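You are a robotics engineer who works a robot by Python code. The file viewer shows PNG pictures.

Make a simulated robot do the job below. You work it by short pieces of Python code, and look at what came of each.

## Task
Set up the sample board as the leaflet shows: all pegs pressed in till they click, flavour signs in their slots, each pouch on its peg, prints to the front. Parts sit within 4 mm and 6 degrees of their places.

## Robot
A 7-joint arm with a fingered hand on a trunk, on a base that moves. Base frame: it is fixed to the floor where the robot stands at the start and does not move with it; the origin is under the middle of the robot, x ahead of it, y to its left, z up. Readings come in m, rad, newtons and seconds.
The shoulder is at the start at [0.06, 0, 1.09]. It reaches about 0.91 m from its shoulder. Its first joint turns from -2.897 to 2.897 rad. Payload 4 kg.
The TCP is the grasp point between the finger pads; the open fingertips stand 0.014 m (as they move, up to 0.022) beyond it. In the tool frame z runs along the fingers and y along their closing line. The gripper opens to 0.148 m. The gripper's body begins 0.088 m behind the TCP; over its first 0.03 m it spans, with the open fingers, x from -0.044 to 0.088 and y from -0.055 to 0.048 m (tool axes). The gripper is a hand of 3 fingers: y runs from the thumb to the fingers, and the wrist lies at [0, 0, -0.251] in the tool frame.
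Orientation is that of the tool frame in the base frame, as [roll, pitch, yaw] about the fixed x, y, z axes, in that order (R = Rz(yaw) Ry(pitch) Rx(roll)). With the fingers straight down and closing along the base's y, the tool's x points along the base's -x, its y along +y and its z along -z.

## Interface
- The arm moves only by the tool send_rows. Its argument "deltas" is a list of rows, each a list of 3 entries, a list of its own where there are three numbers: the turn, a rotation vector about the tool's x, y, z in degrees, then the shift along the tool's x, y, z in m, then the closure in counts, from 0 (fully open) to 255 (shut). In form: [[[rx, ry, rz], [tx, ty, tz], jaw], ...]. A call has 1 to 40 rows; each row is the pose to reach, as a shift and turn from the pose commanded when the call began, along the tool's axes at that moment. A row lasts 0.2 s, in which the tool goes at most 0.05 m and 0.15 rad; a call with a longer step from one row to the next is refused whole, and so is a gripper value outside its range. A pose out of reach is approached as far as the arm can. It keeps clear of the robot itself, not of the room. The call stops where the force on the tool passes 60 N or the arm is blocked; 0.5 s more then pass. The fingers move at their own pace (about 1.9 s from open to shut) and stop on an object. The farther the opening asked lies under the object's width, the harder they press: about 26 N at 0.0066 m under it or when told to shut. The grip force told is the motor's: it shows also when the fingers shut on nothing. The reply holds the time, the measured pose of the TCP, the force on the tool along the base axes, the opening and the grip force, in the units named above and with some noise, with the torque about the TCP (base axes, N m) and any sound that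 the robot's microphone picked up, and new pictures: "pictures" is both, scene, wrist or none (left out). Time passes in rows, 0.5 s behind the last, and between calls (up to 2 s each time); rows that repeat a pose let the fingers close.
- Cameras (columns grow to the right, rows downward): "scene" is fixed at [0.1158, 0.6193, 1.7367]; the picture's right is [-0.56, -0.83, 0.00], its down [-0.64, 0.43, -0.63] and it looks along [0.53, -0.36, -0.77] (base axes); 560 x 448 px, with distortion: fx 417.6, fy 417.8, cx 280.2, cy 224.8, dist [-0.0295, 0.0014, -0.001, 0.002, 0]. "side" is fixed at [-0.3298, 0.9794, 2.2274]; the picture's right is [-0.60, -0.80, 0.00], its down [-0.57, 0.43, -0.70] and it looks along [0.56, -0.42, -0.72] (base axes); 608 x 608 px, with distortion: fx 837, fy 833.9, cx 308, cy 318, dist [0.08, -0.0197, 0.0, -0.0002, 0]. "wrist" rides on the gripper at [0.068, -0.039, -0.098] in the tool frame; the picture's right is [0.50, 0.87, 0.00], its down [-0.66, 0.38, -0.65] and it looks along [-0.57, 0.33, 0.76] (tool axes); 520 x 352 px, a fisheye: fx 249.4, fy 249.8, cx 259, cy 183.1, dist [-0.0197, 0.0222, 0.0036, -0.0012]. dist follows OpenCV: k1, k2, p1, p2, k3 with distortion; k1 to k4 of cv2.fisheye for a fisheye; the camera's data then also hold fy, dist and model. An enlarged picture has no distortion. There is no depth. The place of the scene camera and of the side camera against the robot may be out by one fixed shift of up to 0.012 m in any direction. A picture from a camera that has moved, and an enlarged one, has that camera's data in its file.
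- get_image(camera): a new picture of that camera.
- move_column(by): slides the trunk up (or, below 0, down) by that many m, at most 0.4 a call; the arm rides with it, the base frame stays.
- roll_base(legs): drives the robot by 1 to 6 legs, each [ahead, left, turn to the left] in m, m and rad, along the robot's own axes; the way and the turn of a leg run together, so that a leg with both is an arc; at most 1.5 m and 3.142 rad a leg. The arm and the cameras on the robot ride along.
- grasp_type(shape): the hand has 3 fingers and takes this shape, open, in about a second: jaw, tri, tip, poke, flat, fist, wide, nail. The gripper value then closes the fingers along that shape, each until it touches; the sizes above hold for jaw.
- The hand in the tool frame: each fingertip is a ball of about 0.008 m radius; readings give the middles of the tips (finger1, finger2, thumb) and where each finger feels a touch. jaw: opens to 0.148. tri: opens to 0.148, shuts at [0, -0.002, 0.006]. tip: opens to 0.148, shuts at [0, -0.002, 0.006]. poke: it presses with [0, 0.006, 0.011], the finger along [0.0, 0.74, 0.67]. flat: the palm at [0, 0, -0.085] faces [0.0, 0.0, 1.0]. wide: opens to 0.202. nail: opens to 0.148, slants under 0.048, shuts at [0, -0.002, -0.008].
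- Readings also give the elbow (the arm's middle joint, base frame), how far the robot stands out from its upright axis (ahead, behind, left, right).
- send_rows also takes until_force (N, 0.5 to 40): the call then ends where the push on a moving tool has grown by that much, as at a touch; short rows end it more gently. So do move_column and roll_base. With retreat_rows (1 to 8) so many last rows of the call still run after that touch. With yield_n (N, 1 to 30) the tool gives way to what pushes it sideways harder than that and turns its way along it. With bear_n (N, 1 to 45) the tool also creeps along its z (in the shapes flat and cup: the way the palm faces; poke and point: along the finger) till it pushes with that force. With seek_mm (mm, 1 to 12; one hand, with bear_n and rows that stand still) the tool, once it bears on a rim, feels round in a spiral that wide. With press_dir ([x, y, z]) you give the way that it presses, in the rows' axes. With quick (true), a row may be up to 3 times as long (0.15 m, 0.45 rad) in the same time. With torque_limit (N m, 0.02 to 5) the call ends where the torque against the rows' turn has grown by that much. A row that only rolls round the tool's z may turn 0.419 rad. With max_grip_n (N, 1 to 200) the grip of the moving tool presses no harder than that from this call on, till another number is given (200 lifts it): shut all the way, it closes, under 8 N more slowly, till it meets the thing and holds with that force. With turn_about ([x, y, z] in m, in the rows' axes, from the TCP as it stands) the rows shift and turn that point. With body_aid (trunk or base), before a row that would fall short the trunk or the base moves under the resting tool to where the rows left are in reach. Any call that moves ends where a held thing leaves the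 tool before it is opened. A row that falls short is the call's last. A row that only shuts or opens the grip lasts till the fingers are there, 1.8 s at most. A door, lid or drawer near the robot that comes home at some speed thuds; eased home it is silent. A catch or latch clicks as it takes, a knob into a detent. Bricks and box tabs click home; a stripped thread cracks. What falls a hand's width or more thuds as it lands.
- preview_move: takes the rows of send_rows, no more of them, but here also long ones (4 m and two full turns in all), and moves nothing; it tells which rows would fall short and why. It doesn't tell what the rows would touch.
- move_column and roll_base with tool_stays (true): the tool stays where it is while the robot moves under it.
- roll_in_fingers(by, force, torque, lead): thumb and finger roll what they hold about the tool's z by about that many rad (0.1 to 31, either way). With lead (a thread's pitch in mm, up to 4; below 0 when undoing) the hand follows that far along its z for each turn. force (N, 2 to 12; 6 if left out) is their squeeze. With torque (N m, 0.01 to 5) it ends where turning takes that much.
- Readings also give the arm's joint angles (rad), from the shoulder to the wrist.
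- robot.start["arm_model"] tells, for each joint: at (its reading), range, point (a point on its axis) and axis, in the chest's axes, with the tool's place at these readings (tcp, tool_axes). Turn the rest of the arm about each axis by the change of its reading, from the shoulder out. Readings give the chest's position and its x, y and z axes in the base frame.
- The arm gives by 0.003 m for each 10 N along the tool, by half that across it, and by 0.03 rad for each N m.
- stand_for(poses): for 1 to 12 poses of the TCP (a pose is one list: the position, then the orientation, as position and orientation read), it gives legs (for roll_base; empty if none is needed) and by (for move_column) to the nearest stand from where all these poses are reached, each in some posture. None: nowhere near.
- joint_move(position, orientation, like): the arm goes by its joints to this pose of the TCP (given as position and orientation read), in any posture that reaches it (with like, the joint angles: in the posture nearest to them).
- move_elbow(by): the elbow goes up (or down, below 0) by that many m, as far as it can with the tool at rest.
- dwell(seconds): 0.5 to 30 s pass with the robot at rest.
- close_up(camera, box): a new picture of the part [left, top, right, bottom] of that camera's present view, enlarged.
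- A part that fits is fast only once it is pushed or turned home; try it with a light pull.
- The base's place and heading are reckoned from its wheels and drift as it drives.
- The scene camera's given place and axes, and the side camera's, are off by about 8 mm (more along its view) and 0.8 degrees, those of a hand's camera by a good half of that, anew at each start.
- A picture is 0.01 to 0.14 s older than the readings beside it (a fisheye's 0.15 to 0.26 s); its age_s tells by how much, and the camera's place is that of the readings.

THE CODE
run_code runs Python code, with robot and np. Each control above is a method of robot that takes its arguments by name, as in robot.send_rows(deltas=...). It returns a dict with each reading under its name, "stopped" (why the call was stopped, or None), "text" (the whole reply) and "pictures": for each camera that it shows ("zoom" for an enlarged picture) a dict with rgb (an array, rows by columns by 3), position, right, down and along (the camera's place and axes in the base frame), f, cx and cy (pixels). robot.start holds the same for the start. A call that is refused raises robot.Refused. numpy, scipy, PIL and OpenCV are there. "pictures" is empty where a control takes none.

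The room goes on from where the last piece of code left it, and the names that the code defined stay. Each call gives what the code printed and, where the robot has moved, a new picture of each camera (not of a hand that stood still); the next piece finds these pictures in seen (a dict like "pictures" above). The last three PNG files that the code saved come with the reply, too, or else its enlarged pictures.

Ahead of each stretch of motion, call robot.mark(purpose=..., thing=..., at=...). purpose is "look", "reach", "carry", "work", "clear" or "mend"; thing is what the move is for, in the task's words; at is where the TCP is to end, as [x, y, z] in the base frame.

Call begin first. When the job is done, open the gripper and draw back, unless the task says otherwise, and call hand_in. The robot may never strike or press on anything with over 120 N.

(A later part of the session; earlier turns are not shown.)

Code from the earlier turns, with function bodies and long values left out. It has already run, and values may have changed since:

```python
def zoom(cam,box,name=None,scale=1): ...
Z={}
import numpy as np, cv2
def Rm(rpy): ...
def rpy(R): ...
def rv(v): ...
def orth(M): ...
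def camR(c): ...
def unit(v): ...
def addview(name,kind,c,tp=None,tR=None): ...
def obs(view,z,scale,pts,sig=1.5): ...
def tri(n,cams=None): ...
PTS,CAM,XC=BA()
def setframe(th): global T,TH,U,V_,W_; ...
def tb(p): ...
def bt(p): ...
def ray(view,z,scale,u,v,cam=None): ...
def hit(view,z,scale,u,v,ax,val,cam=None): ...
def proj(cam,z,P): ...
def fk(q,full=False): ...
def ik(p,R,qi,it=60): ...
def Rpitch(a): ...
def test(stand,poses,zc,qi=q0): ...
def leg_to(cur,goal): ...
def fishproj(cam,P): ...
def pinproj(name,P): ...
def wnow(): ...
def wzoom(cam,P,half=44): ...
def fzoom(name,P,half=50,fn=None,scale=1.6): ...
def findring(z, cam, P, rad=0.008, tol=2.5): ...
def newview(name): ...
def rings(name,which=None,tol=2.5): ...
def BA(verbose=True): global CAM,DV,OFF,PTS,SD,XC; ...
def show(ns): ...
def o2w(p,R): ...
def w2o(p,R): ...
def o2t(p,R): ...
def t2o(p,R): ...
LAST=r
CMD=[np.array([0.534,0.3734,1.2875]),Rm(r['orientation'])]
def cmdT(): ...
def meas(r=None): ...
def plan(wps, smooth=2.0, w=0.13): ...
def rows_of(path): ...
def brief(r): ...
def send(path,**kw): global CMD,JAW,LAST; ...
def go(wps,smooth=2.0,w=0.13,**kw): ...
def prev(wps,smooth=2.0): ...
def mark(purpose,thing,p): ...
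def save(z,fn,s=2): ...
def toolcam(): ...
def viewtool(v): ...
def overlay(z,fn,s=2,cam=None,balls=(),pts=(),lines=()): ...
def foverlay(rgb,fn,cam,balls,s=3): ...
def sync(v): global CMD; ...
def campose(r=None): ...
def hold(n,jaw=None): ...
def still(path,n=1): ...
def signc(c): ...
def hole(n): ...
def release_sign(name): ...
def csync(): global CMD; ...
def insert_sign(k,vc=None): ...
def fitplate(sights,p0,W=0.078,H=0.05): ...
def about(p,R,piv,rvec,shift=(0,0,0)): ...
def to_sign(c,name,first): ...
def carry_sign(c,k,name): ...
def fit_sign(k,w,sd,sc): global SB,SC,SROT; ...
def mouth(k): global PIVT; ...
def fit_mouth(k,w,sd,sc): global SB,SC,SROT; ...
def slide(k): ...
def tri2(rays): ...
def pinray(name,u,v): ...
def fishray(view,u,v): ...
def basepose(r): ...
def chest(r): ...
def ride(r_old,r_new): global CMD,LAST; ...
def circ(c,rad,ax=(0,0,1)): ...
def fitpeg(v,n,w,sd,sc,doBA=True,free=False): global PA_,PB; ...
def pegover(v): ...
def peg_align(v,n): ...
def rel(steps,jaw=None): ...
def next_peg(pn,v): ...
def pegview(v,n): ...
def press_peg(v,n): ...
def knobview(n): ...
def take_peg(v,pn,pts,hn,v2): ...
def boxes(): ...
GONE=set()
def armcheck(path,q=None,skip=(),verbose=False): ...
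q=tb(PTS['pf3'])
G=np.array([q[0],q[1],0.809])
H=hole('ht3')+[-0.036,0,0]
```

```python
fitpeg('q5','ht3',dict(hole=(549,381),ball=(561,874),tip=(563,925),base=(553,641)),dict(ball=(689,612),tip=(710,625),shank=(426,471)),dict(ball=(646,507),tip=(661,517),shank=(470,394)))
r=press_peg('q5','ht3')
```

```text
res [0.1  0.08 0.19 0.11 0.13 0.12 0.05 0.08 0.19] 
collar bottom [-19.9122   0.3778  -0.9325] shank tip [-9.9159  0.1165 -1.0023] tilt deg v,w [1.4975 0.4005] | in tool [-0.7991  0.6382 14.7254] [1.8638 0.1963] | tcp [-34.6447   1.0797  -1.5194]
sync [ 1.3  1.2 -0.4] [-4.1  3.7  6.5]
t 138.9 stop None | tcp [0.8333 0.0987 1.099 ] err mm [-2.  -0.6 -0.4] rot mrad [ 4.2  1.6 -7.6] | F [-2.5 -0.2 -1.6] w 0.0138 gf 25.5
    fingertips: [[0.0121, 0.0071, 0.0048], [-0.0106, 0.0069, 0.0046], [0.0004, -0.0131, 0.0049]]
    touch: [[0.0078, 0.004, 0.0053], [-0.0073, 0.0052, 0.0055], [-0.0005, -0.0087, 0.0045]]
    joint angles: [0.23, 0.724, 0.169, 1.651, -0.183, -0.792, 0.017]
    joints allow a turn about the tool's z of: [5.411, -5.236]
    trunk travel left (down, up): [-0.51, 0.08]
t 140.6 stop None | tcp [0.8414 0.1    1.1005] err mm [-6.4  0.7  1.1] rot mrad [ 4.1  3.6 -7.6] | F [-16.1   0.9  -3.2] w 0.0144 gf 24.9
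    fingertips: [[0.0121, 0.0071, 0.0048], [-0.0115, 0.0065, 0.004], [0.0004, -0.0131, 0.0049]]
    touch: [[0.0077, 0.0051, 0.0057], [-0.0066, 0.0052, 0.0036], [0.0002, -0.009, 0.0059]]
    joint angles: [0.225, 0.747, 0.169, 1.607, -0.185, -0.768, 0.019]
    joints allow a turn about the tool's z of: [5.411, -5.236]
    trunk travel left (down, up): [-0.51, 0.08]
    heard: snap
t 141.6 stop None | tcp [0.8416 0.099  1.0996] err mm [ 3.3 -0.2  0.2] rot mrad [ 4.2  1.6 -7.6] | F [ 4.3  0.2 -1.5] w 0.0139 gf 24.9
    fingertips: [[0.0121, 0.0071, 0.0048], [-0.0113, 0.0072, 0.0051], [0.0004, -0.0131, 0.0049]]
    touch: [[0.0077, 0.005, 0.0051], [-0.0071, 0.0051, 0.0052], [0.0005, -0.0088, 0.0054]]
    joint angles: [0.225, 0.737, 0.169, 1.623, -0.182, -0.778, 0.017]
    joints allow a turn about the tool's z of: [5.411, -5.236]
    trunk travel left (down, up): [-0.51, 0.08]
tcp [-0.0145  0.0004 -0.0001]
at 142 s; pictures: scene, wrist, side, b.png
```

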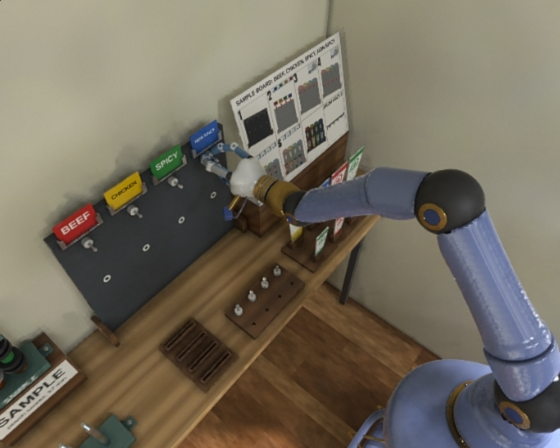

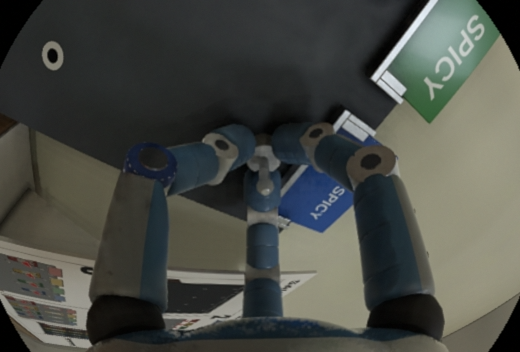

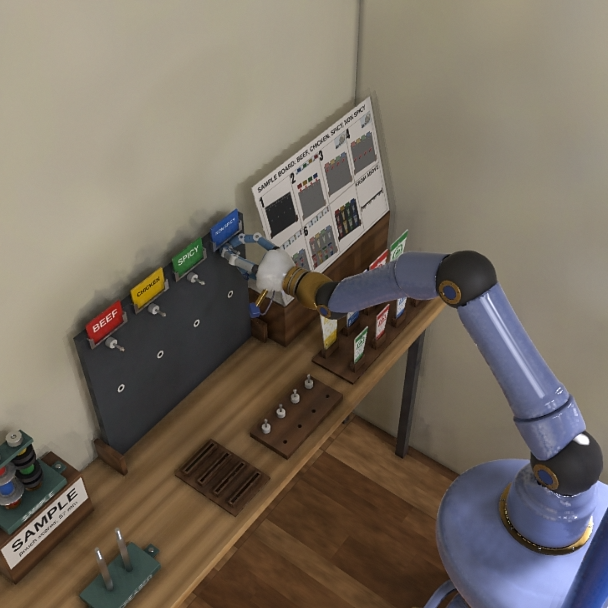

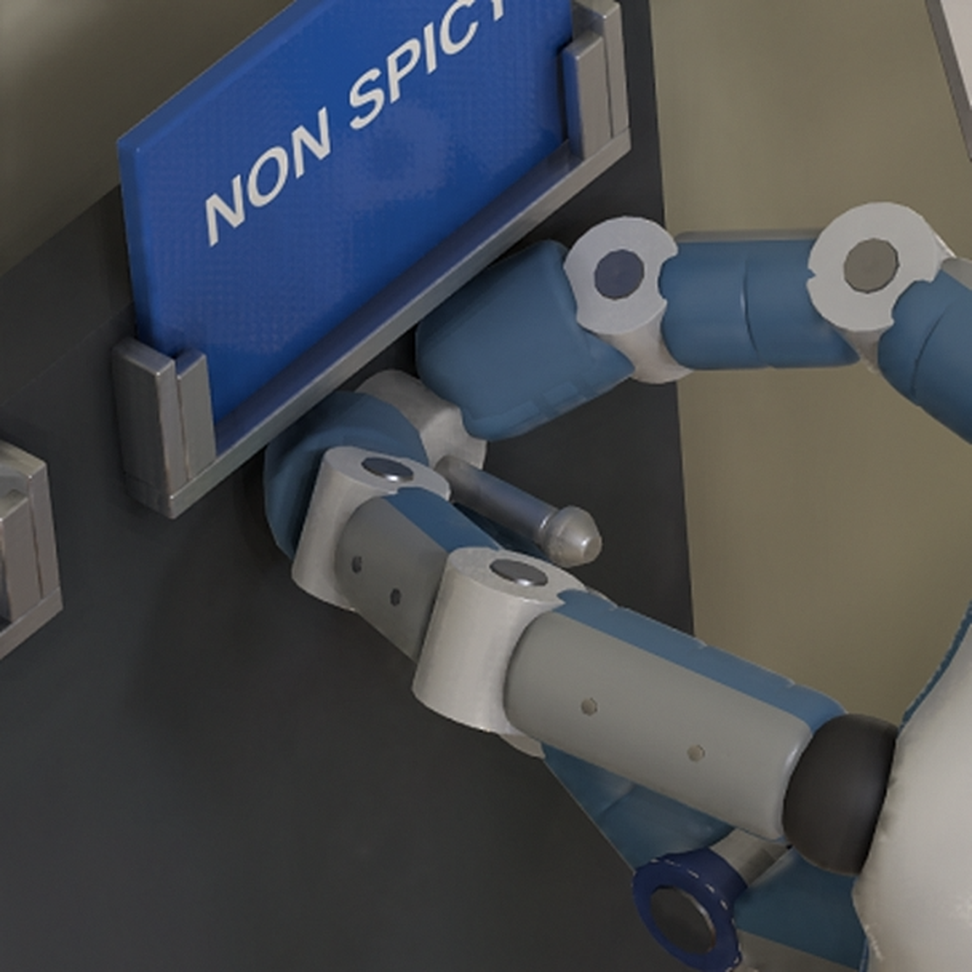

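```python
def simseq(seq):
    global CMD
    keep=CMD; q=None
    for wps in seq:
        path=plan(wps); q=armcheck(path,q,skip=('table',)); CMD=[path[-1][0],path[-1][1]]
    CMD=keep
seq=[]; p,_=cmdT()
for k in range(4):
    qq=tb(PTS['pb%d'%k]); G=np.array([qq[0],qq[1],0.81]); H=hole('hb%d'%k)+[-0.015,0,0]
    seq.append([(p+[-0.055,0,0],None,208,0.022),(qq+[0.01,0,0.085],Rpitch(0),None,0.044),(G,None,None,0.025)])
    seq.append([(G+[0.01,0,0.065],None,None,0.03),(H+[-0.06,0,0],Rpitch(90),None,0.044),(H,None,None,0.02)]); p=H
simseq(seq)
r=next_peg('pb0','p7'); knobview('ht3')
```

```text
ik err 0.0001 q end [-0.25  0.97 -0.13  1.3   0.14  0.89  0.08] closest [('leaflet', np.float64(0.021)), ('Ly', np.float64(0.107)), ('Sg', np.float64(0.159)), ('Lb', np.float64(0.164))]
ik err 0.0001 q end [-1.08  1.61 -1.28  1.22  1.06 -0.31  0.42] closest [('Ly', np.float64(0.174)), ('Sg', np.float64(0.19)), ('leaflet', np.float64(0.19)), ('Lb', np.float64(0.259))]
ik err 0.0002 q end [-0.02  0.95  0.09  1.33 -0.1   0.87  0.14] closest [('Ly', np.float64(0.124)), ('Sg', np.float64(0.141)), ('leaflet', np.float64(0.145)), ('Lb', np.float64(0.209))]
ik err 0.0001 q end [-0.86  1.3  -0.86  1.46  0.57 -0.72  0.45] closest [('Ly', np.float64(0.125)), ('Sg', np.float64(0.141)), ('leaflet', np.float64(0.147)), ('Lb', np.float64(0.209))]
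ik err 0.0002 q end [ 0.23  0.97  0.36  1.34 -0.39  0.9   0.23] closest [('Ly', np.float64(0.075)), ('Sg', np.float64(0.093)), ('leaflet', np.float64(0.105)), ('Lb', np.float64(0.158))]
ik err 0.0001 q end [-0.59  1.17 -0.7   1.58  0.28 -0.93  0.48] closest [('Ly', np.float64(0.075)), ('Sg', np.float64(0.094)), ('leaflet', np.float64(0.106)), ('Lb', np.float64(0.159))]
ik err 0.0002 q end [ 0.49  1.07  0.68  1.32 -0.71  1.    0.32] closest [('Ly', np.float64(0.026)), ('Sg', np.float64(0.047)), ('leaflet', np.float64(0.072)), ('Lb', np.float64(0.108))]
ik err 0.0002 q end [-0.29  1.11 -0.56  1.58  0.02 -1.05  0.48] closest [('leaflet', np.float64(0.023)), ('Ly', np.float64(0.025)), ('Sg', np.float64(0.048)), ('Lb', np.float64(0.108))]
t 143.3 stop None | tcp [0.8403 0.0989 1.1001] err mm [ 2.  -0.4  0.7] rot mrad [ 5.2  0.6 -5.6] | F [-0.1  0.   0.1] w 0.0204 gf 0.0
    mean force: [0.52, 0.0, -0.41]
    fingertips: [[0.0148, 0.0091, 0.0062], [-0.0138, 0.0079, 0.0045], [0.0003, -0.017, 0.0051]]
    joint angles: [0.225, 0.738, 0.169, 1.625, -0.182, -0.782, 0.017]
    joints allow a turn about the tool's z of: [5.411, -5.236]
    trunk travel left (down, up): [-0.511, 0.079]
t 147.9 stop None | tcp [0.6524 0.243  0.8544] err mm [ 1.6  1.7 -0.3] rot mrad [ 7.  -2.6 -2.1] | F [ 0.   0.5 -0.3] w 0.0271 gf 0.0
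    fingertips: [[0.0188, 0.011, 0.0059], [-0.0181, 0.0116, 0.0067], [-0.0002, -0.0218, 0.006]]
    joint angles: [-0.236, 0.895, -0.12, 1.278, 0.12, 0.97, 0.093]
    joints allow a turn about the tool's z of: [3.316, -3.665]
    trunk travel left (down, up): [-0.511, 0.079]
at 148 s; pictures: scene, wrist, side, a.png, b.png, c.png
```

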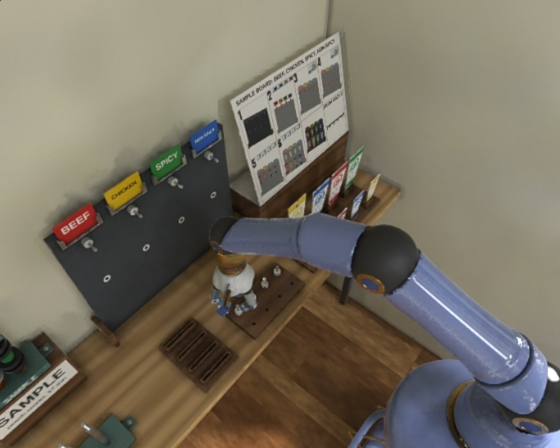

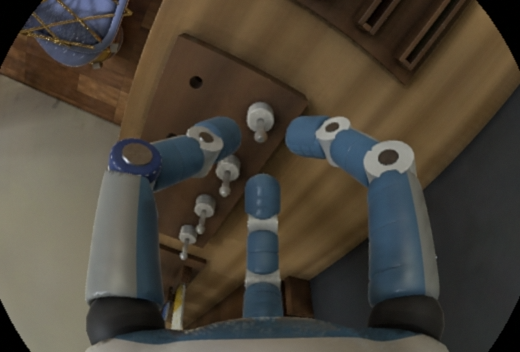

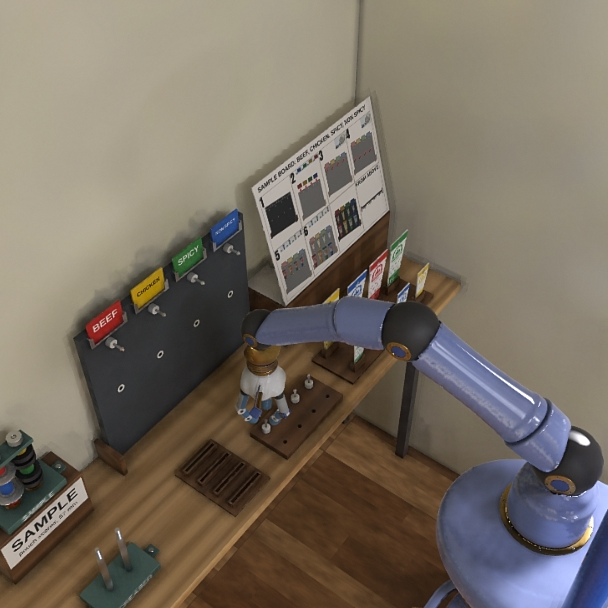

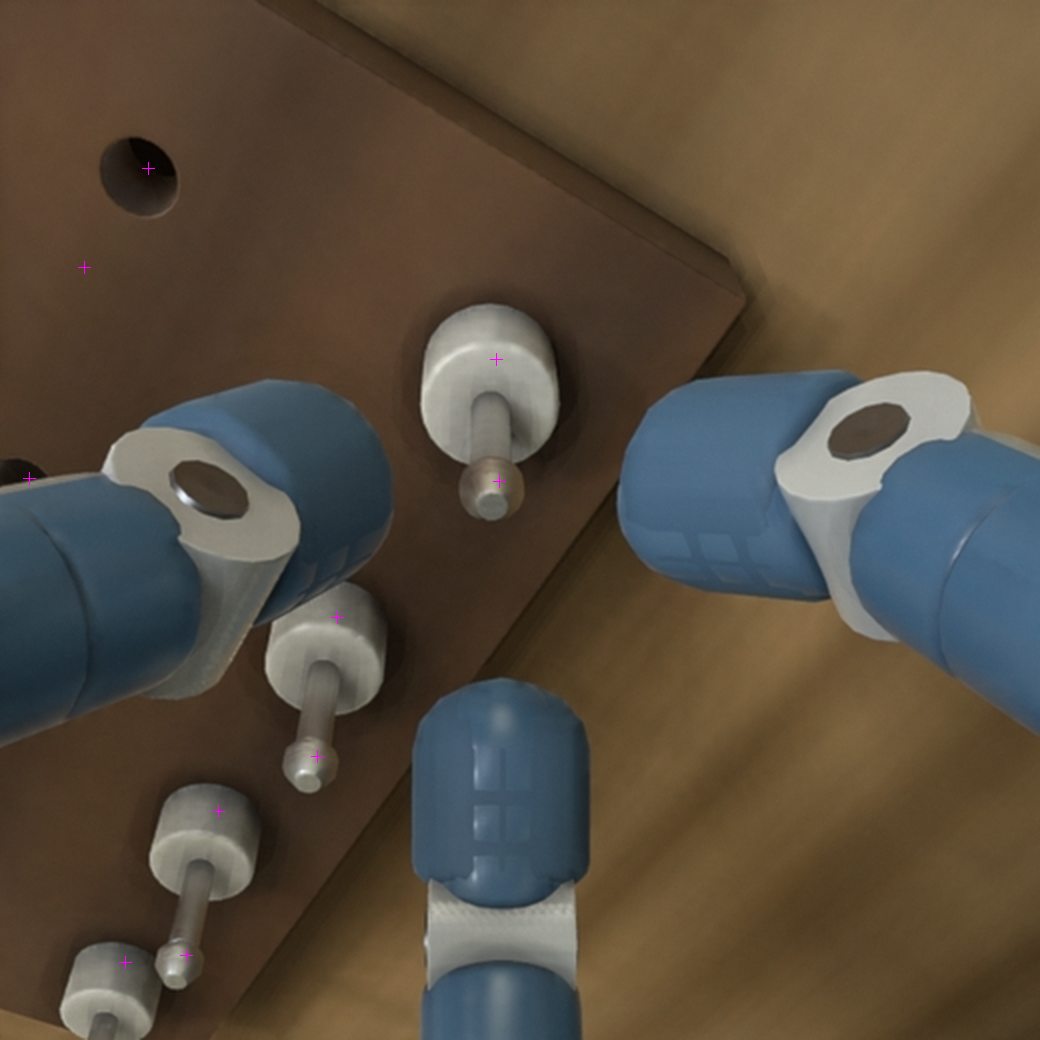

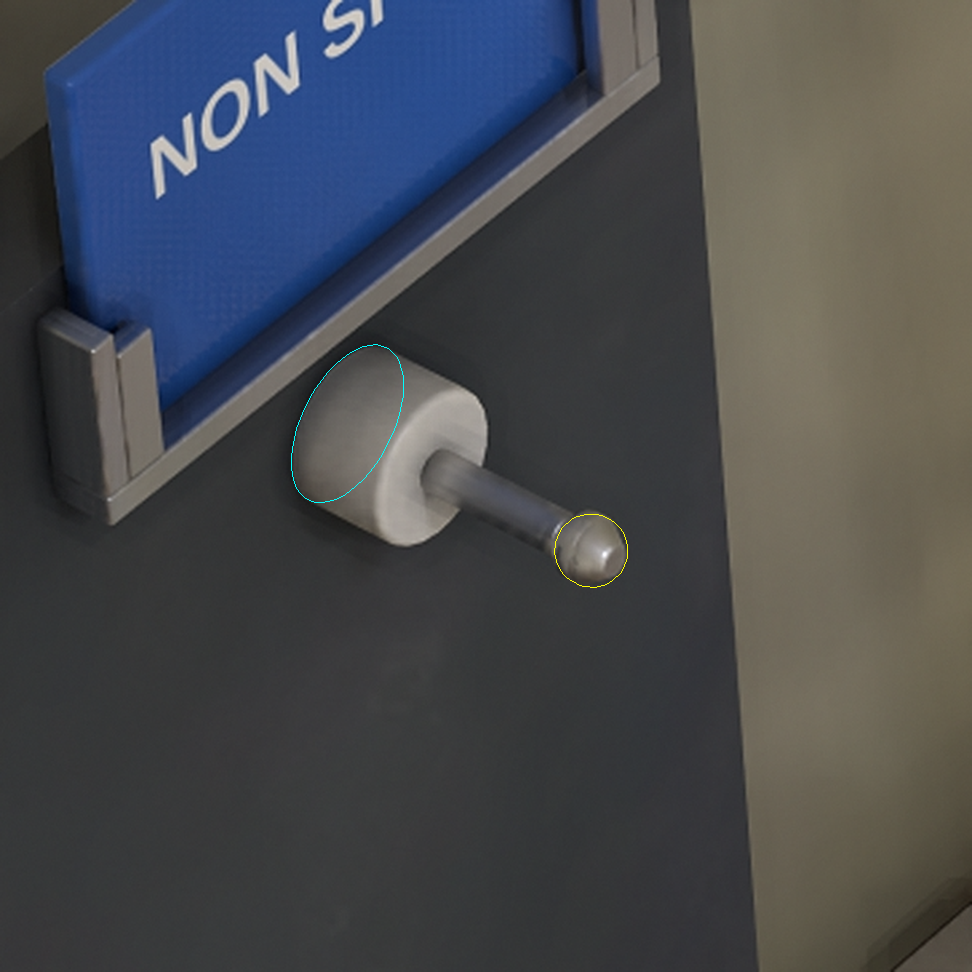

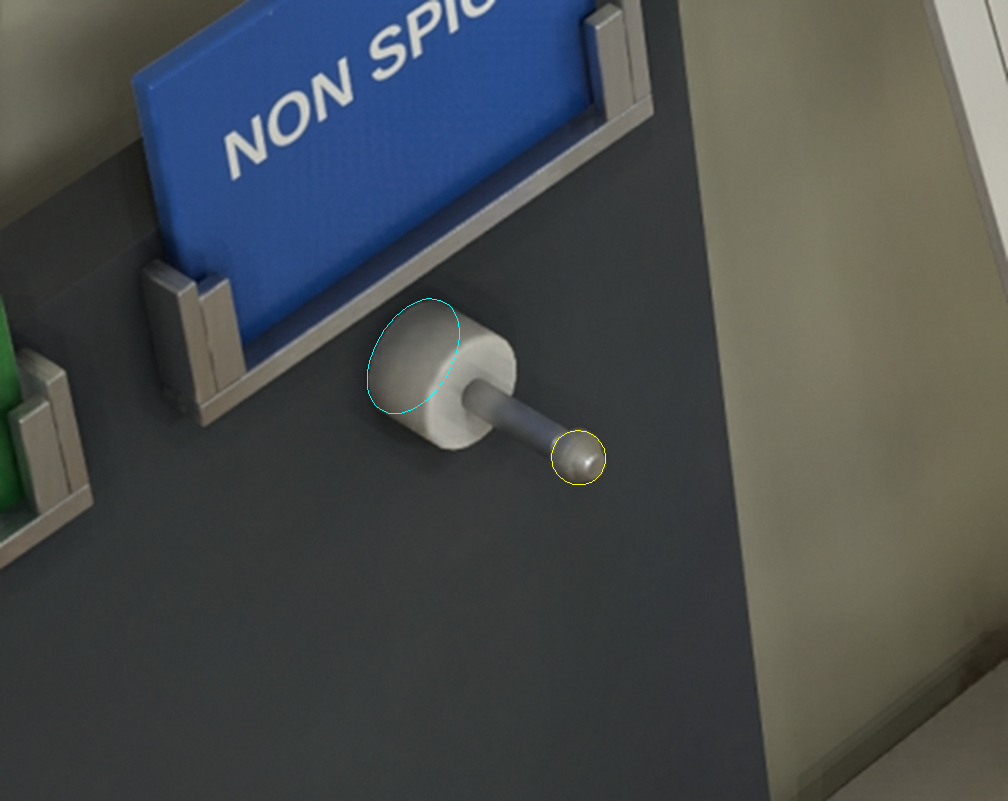

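```python
r=take_peg('p7','pb0',dict(pb0=(491,488),pb1=(311,764),pb2=(180,961),ptBL=(748,299)),'hb0','q6')
```

```text
sync [ 0.4  0.1 -0.4] [ 6.7 -1.7 -2.3]
grasp height 0.015792524258745288 from [0.0005 0.0002 0.044 ]
t 149.5 stop None | tcp [0.6509 0.2419 0.8122] err mm [0.2 0.7 1.9] rot mrad [-6.   0.6 -2.1] | F [-0.1  0.  -0.3] w 0.0271 gf 0.1
    fingertips: [[0.0188, 0.011, 0.0059], [-0.0181, 0.0116, 0.0067], [-0.0002, -0.0218, 0.006]]
    joint angles: [-0.241, 0.972, -0.119, 1.276, 0.117, 0.899, 0.099]
    joints allow a turn about the tool's z of: [3.316, -3.665]
    trunk travel left (down, up): [-0.511, 0.079]
t 150.8 stop None | tcp [0.6509 0.2418 0.8124] err mm [0.2 0.6 2.1] rot mrad [-6.  -0.6 -2.1] | F [-0.4 -0.1  0.6] w 0.0134 gf 17.5
    mean force: [-0.26, 0.08, 0.15]
    fingertips: [[0.0121, 0.0055, 0.0054], [-0.0118, 0.007, 0.0058], [0.0001, -0.0138, 0.0058]]
    touch: [[0.007, 0.0043, 0.0049], [-0.008, 0.0045, 0.006], [-0.0008, -0.0089, 0.0054]]
    joint angles: [-0.241, 0.972, -0.119, 1.278, 0.117, 0.899, 0.099]
    joints allow a turn about the tool's z of: [3.316, -3.665]
    trunk travel left (down, up): [-0.511, 0.079]
t 155.6 stop None | tcp [0.8207 0.4238 0.965 ] err mm [0.8 0.4 1. ] rot mrad [-6.   0.2 -3.1] | F [ 0.5 -0.7  0.4] w 0.0127 gf 17.2
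    fingertips: [[0.0112, 0.0068, 0.0053], [-0.0137, 0.0069, 0.0056], [-0.0001, -0.0129, 0.0057]]
    touch: [[0.0068, 0.0039, 0.0046], [-0.0095, 0.0031, 0.0061], [-0.0017, -0.0094, 0.0059]]
    joint angles: [-1.14, 1.58, -1.255, 1.309, 1.011, -0.344, 0.456]
    joints allow a turn about the tool's z of: [4.712, -5.934]
    trunk travel left (down, up): [-0.511, 0.079]
[('hb1', array([-0.1,  5.2]), 1.12)]
[-0.0363  0.0009 -0.0006]
at 156 s; pictures: scene, wrist, side, a.png, b.png, c.png
```

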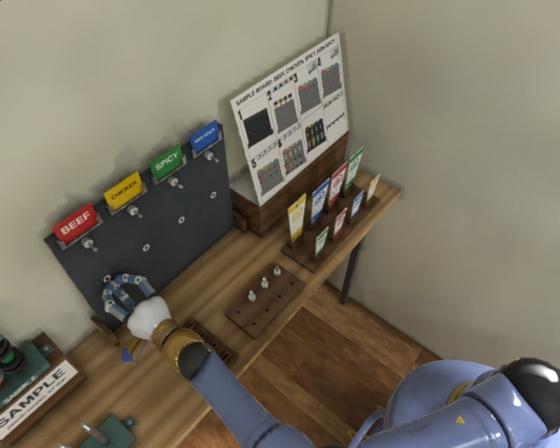

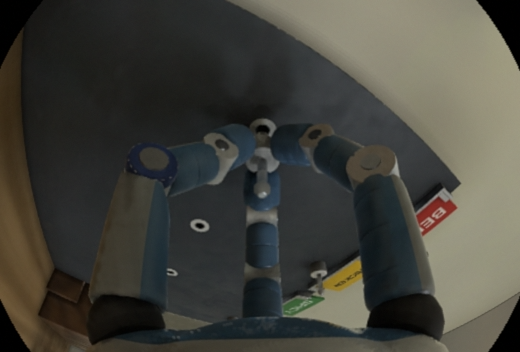

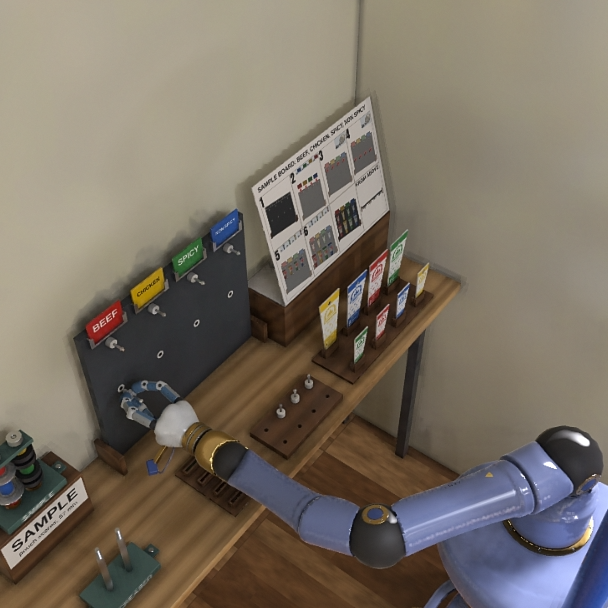

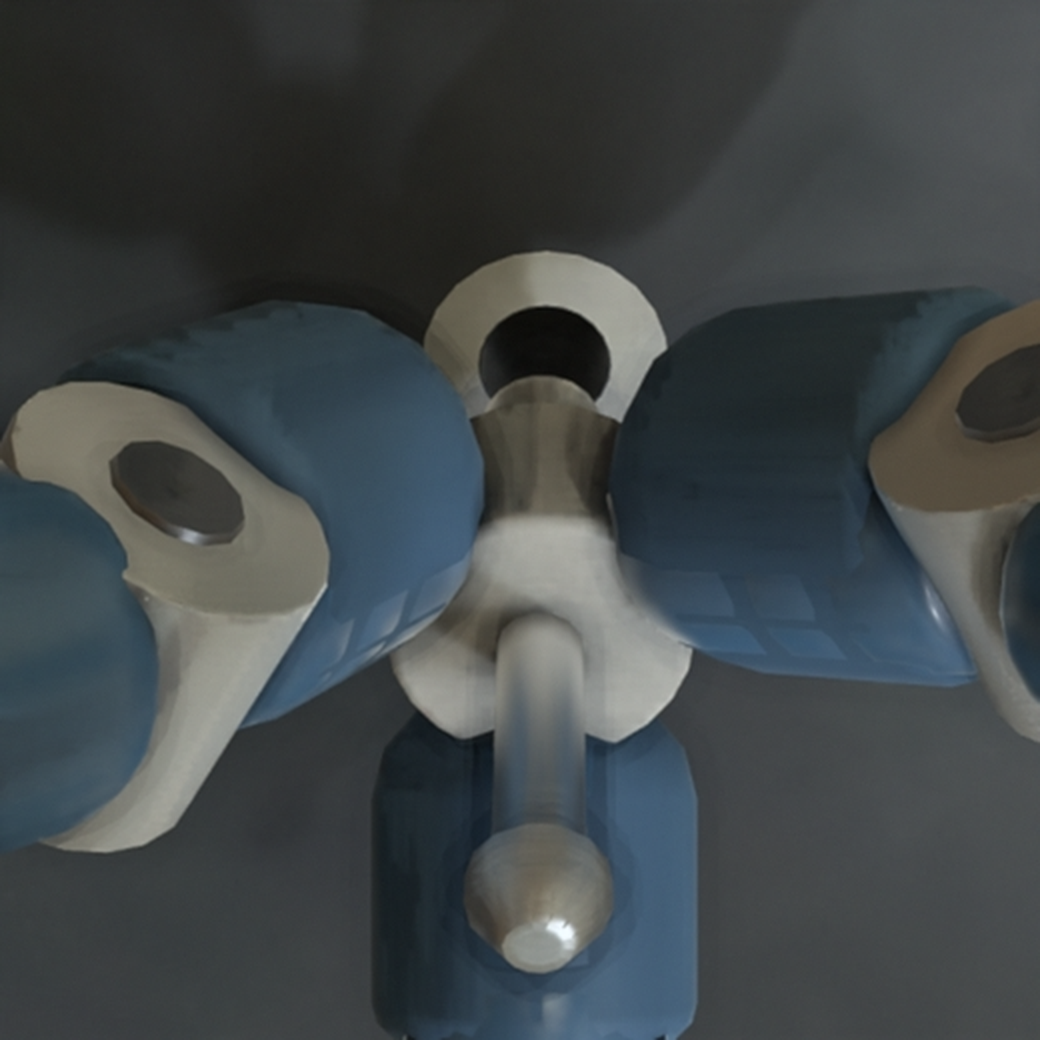

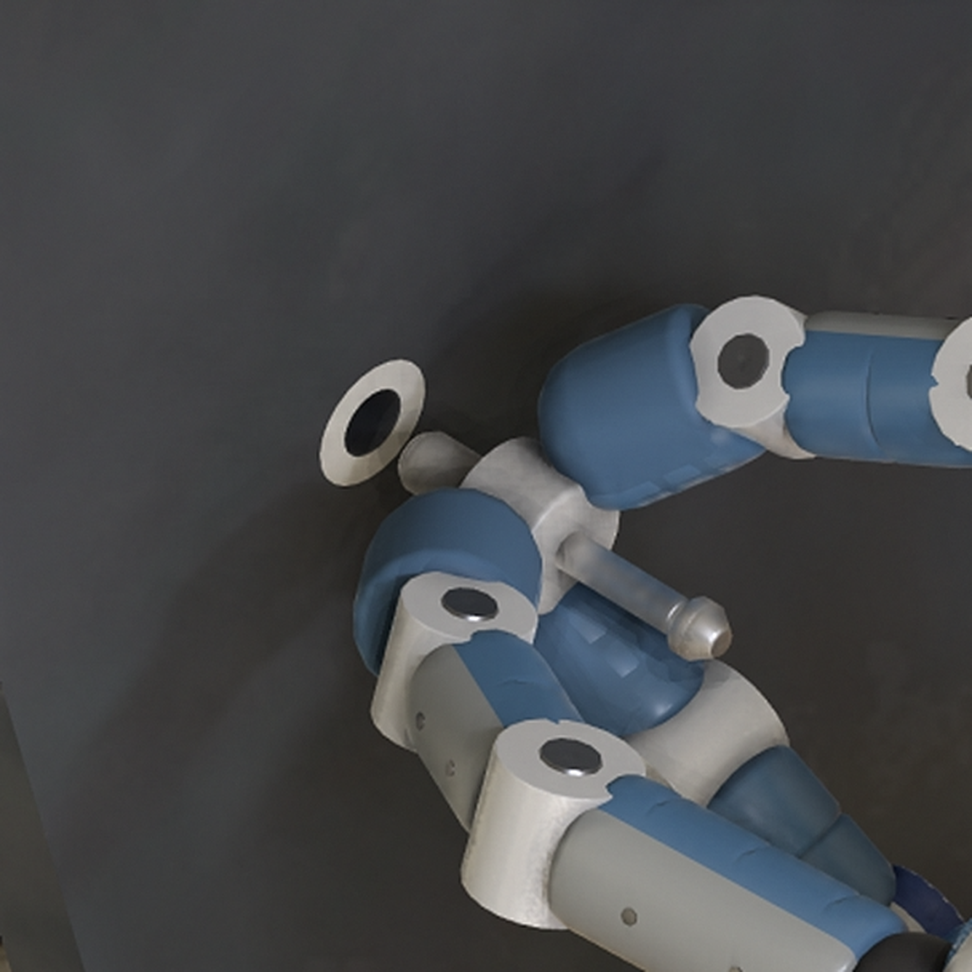

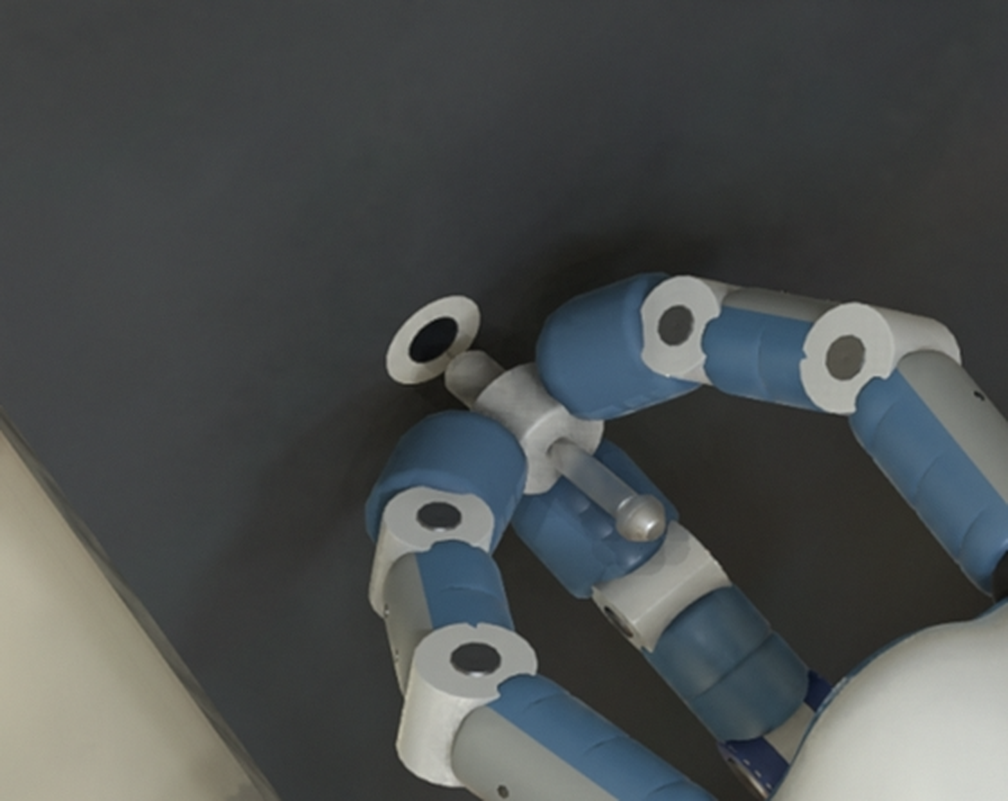

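```python
def fixed_ring(v,n):
    for c in ('side','scene'):
        f=findring(Z[v+c],CAM[c],PTS[n],rad=0.00845)
        if f: obs(c,Z[v+c],1,{n:f[:2]},0.7); print(c,np.round(np.array(f[:2])-proj(CAM[c],Z[v+c],PTS[n])[0],1))
fixed_ring('q6','hb0')
fitpeg('q6','hb0',dict(hole=(545,364),ball=(539,895),tip=(538,947),base=(540,651)),dict(ball=(700,628),tip=(720,643),shank=(430,461)),dict(ball=(641,518),tip=(655,531),shank=(471,374)))
r=press_peg('q6','hb0')
```

```text
res [0.05 0.14 0.31 0.1  0.29 0.13 0.04 0.1  0.16] 
collar bottom [-20.2691  -0.0308  -0.2758] shank tip [-10.2713   0.1758  -0.2908] tilt deg v,w [-1.1842  0.0859] | in tool [-0.6696  0.5667 14.8705] [-1.308  -0.0534] | tcp [-35.1394   0.6682  -0.8114]
sync [0.7 0.7 0.2] [-5.   2.3 -2. ]
t 157.3 stop None | tcp [0.8337 0.4246 0.9648] err mm [-1.3  0.2  0.3] rot mrad [-1.   0.4  4.6] | F [-2.5 -1.4 -0.6] w 0.013 gf 25.5
    fingertips: [[0.0113, 0.0064, 0.0047], [-0.0132, 0.0057, 0.0057], [-0.0001, -0.0129, 0.0057]]
    touch: [[0.0058, 0.0041, 0.006], [-0.0093, 0.0044, 0.0058], [-0.0012, -0.0088, 0.0048]]
    joint angles: [-1.107, 1.621, -1.309, 1.225, 1.152, -0.281, 0.36]
    joints allow a turn about the tool's z of: [4.712, -6.283]
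    trunk travel left (down, up): [-0.511, 0.079]
t 159.2 stop None | tcp [0.8422 0.4248 0.9651] err mm [-5.3  0.5  0.6] rot mrad [-2.   0.4  0.6] | F [-15.7  -3.1  -0.7] w 0.0135 gf 24.6
    fingertips: [[0.0113, 0.0072, 0.0043], [-0.0124, 0.0062, 0.0056], [-0.0001, -0.0129, 0.0057]]
    touch: [[0.006, 0.0047, 0.0051], [-0.0087, 0.005, 0.0056], [-0.0012, -0.0089, 0.0058]]
    joint angles: [-1.079, 1.642, -1.335, 1.169, 1.236, -0.255, 0.295]
    joints allow a turn about the tool's z of: [4.712, -6.283]
    trunk travel left (down, up): [-0.511, 0.079]
    heard: snap
t 160.3 stop None | tcp [0.8412 0.4247 0.9643] err mm [ 3.1  0.4 -0.2] rot mrad [-1.  -1.6  3.6] | F [4.9 0.7 0.9] w 0.013 gf 25.1
    fingertips: [[0.0113, 0.0065, 0.0057], [-0.0116, 0.0075, 0.0049], [-0.0001, -0.0129, 0.0057]]
    touch: [[0.0075, 0.004, 0.0054], [-0.009, 0.0049, 0.0053], [-0.0013, -0.0076, 0.0045]]
    joint angles: [-1.086, 1.632, -1.321, 1.19, 1.194, -0.269, 0.326]
    joints allow a turn about the tool's z of: [4.712, -6.283]
    trunk travel left (down, up): [-0.511, 0.079]
tcp [-0.0148  0.0015 -0.0005]
at 160 s; pictures: scene, wrist, side, b.png
```

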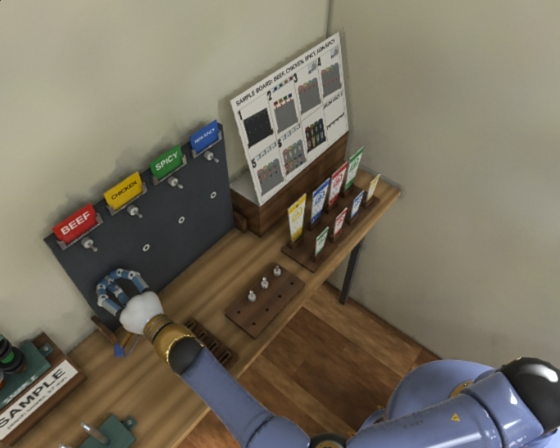

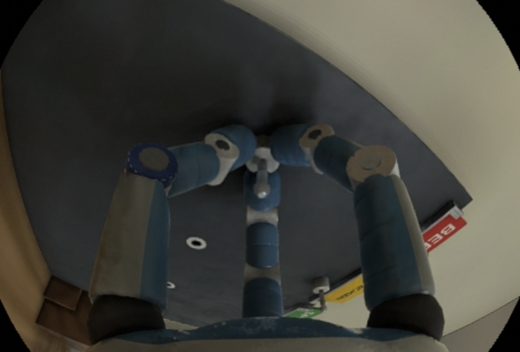

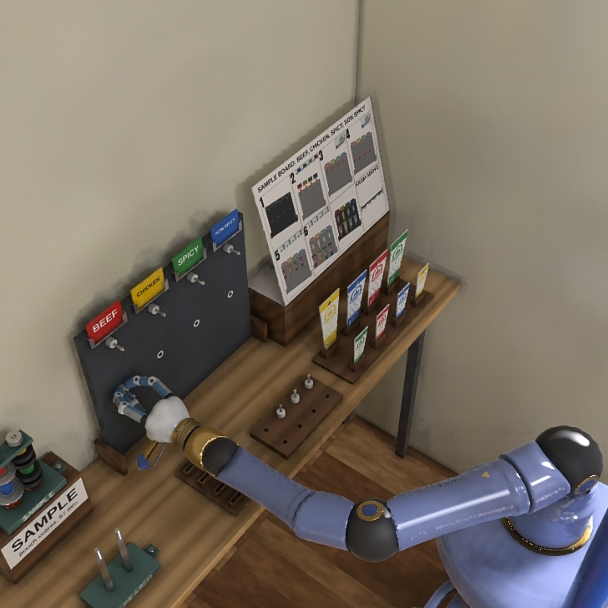

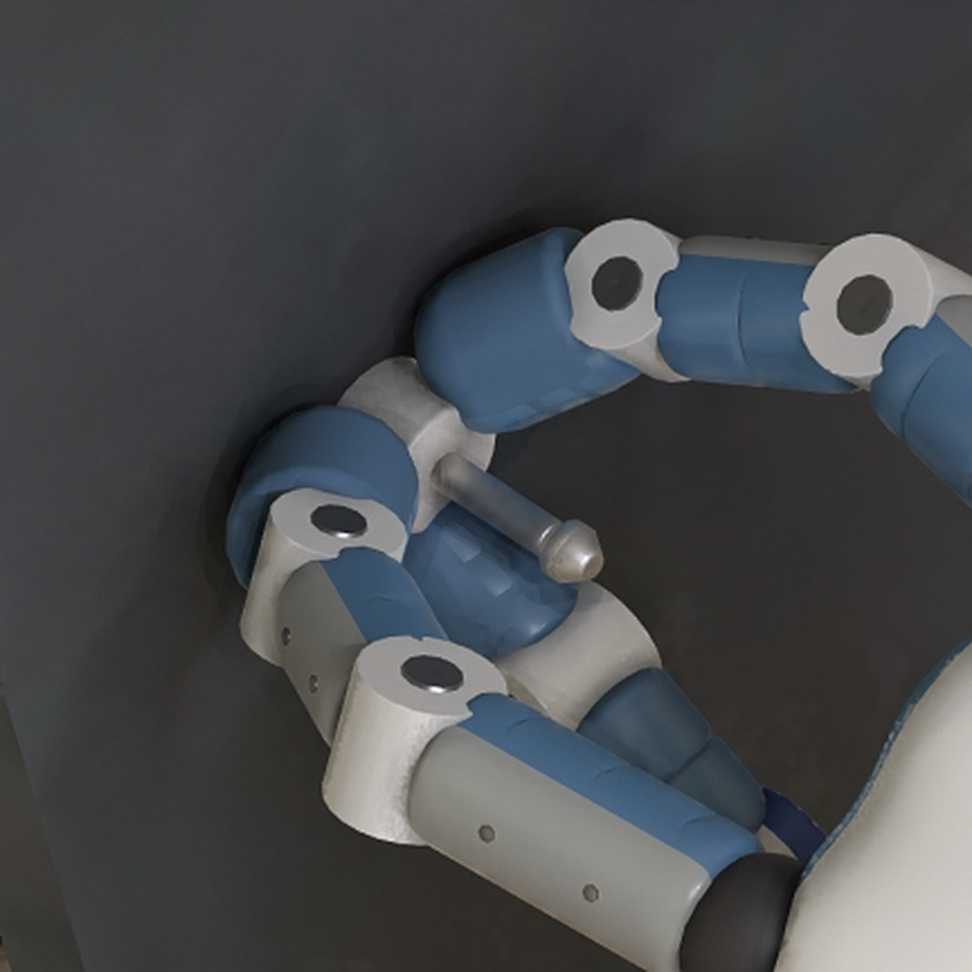

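```python
r=next_peg('pb1','p8'); knobview('hb0')
```

```text
t 161.8 stop None | tcp [0.8401 0.4239 0.9662] err mm [ 1.9 -0.4  1.7] rot mrad [-3.  -1.6  3.6] | F [-0.8  0.1 -0.3] w 0.0208 gf 0.0
    mean force: [-0.05, -0.29, -0.36]
    fingertips: [[0.0146, 0.0078, 0.0054], [-0.0155, 0.0088, 0.0049], [0.0004, -0.0172, 0.0046]]
    joint angles: [-1.087, 1.63, -1.321, 1.19, 1.19, -0.269, 0.326]
    joints allow a turn about the tool's z of: [4.712, -6.283]
    trunk travel left (down, up): [-0.509, 0.081]
t 166.5 stop None | tcp [0.651  0.1917 0.8543] err mm [ 0.3  0.7 -0.6] rot mrad [ 0.  -7.6  5.7] | F [-0.5  0.3  0.2] w 0.0275 gf 0.1
    fingertips: [[0.019, 0.0109, 0.0068], [-0.0186, 0.0097, 0.0061], [0.0005, -0.0221, 0.0068]]
    joint angles: [-0.126, 0.871, -0.075, 1.319, 0.072, 0.946, 0.03]
    joints allow a turn about the tool's z of: [3.491, -3.491]
    trunk travel left (down, up): [-0.509, 0.081]
at 167 s; pictures: scene, wrist, side, a.png, b.png, c.png
```

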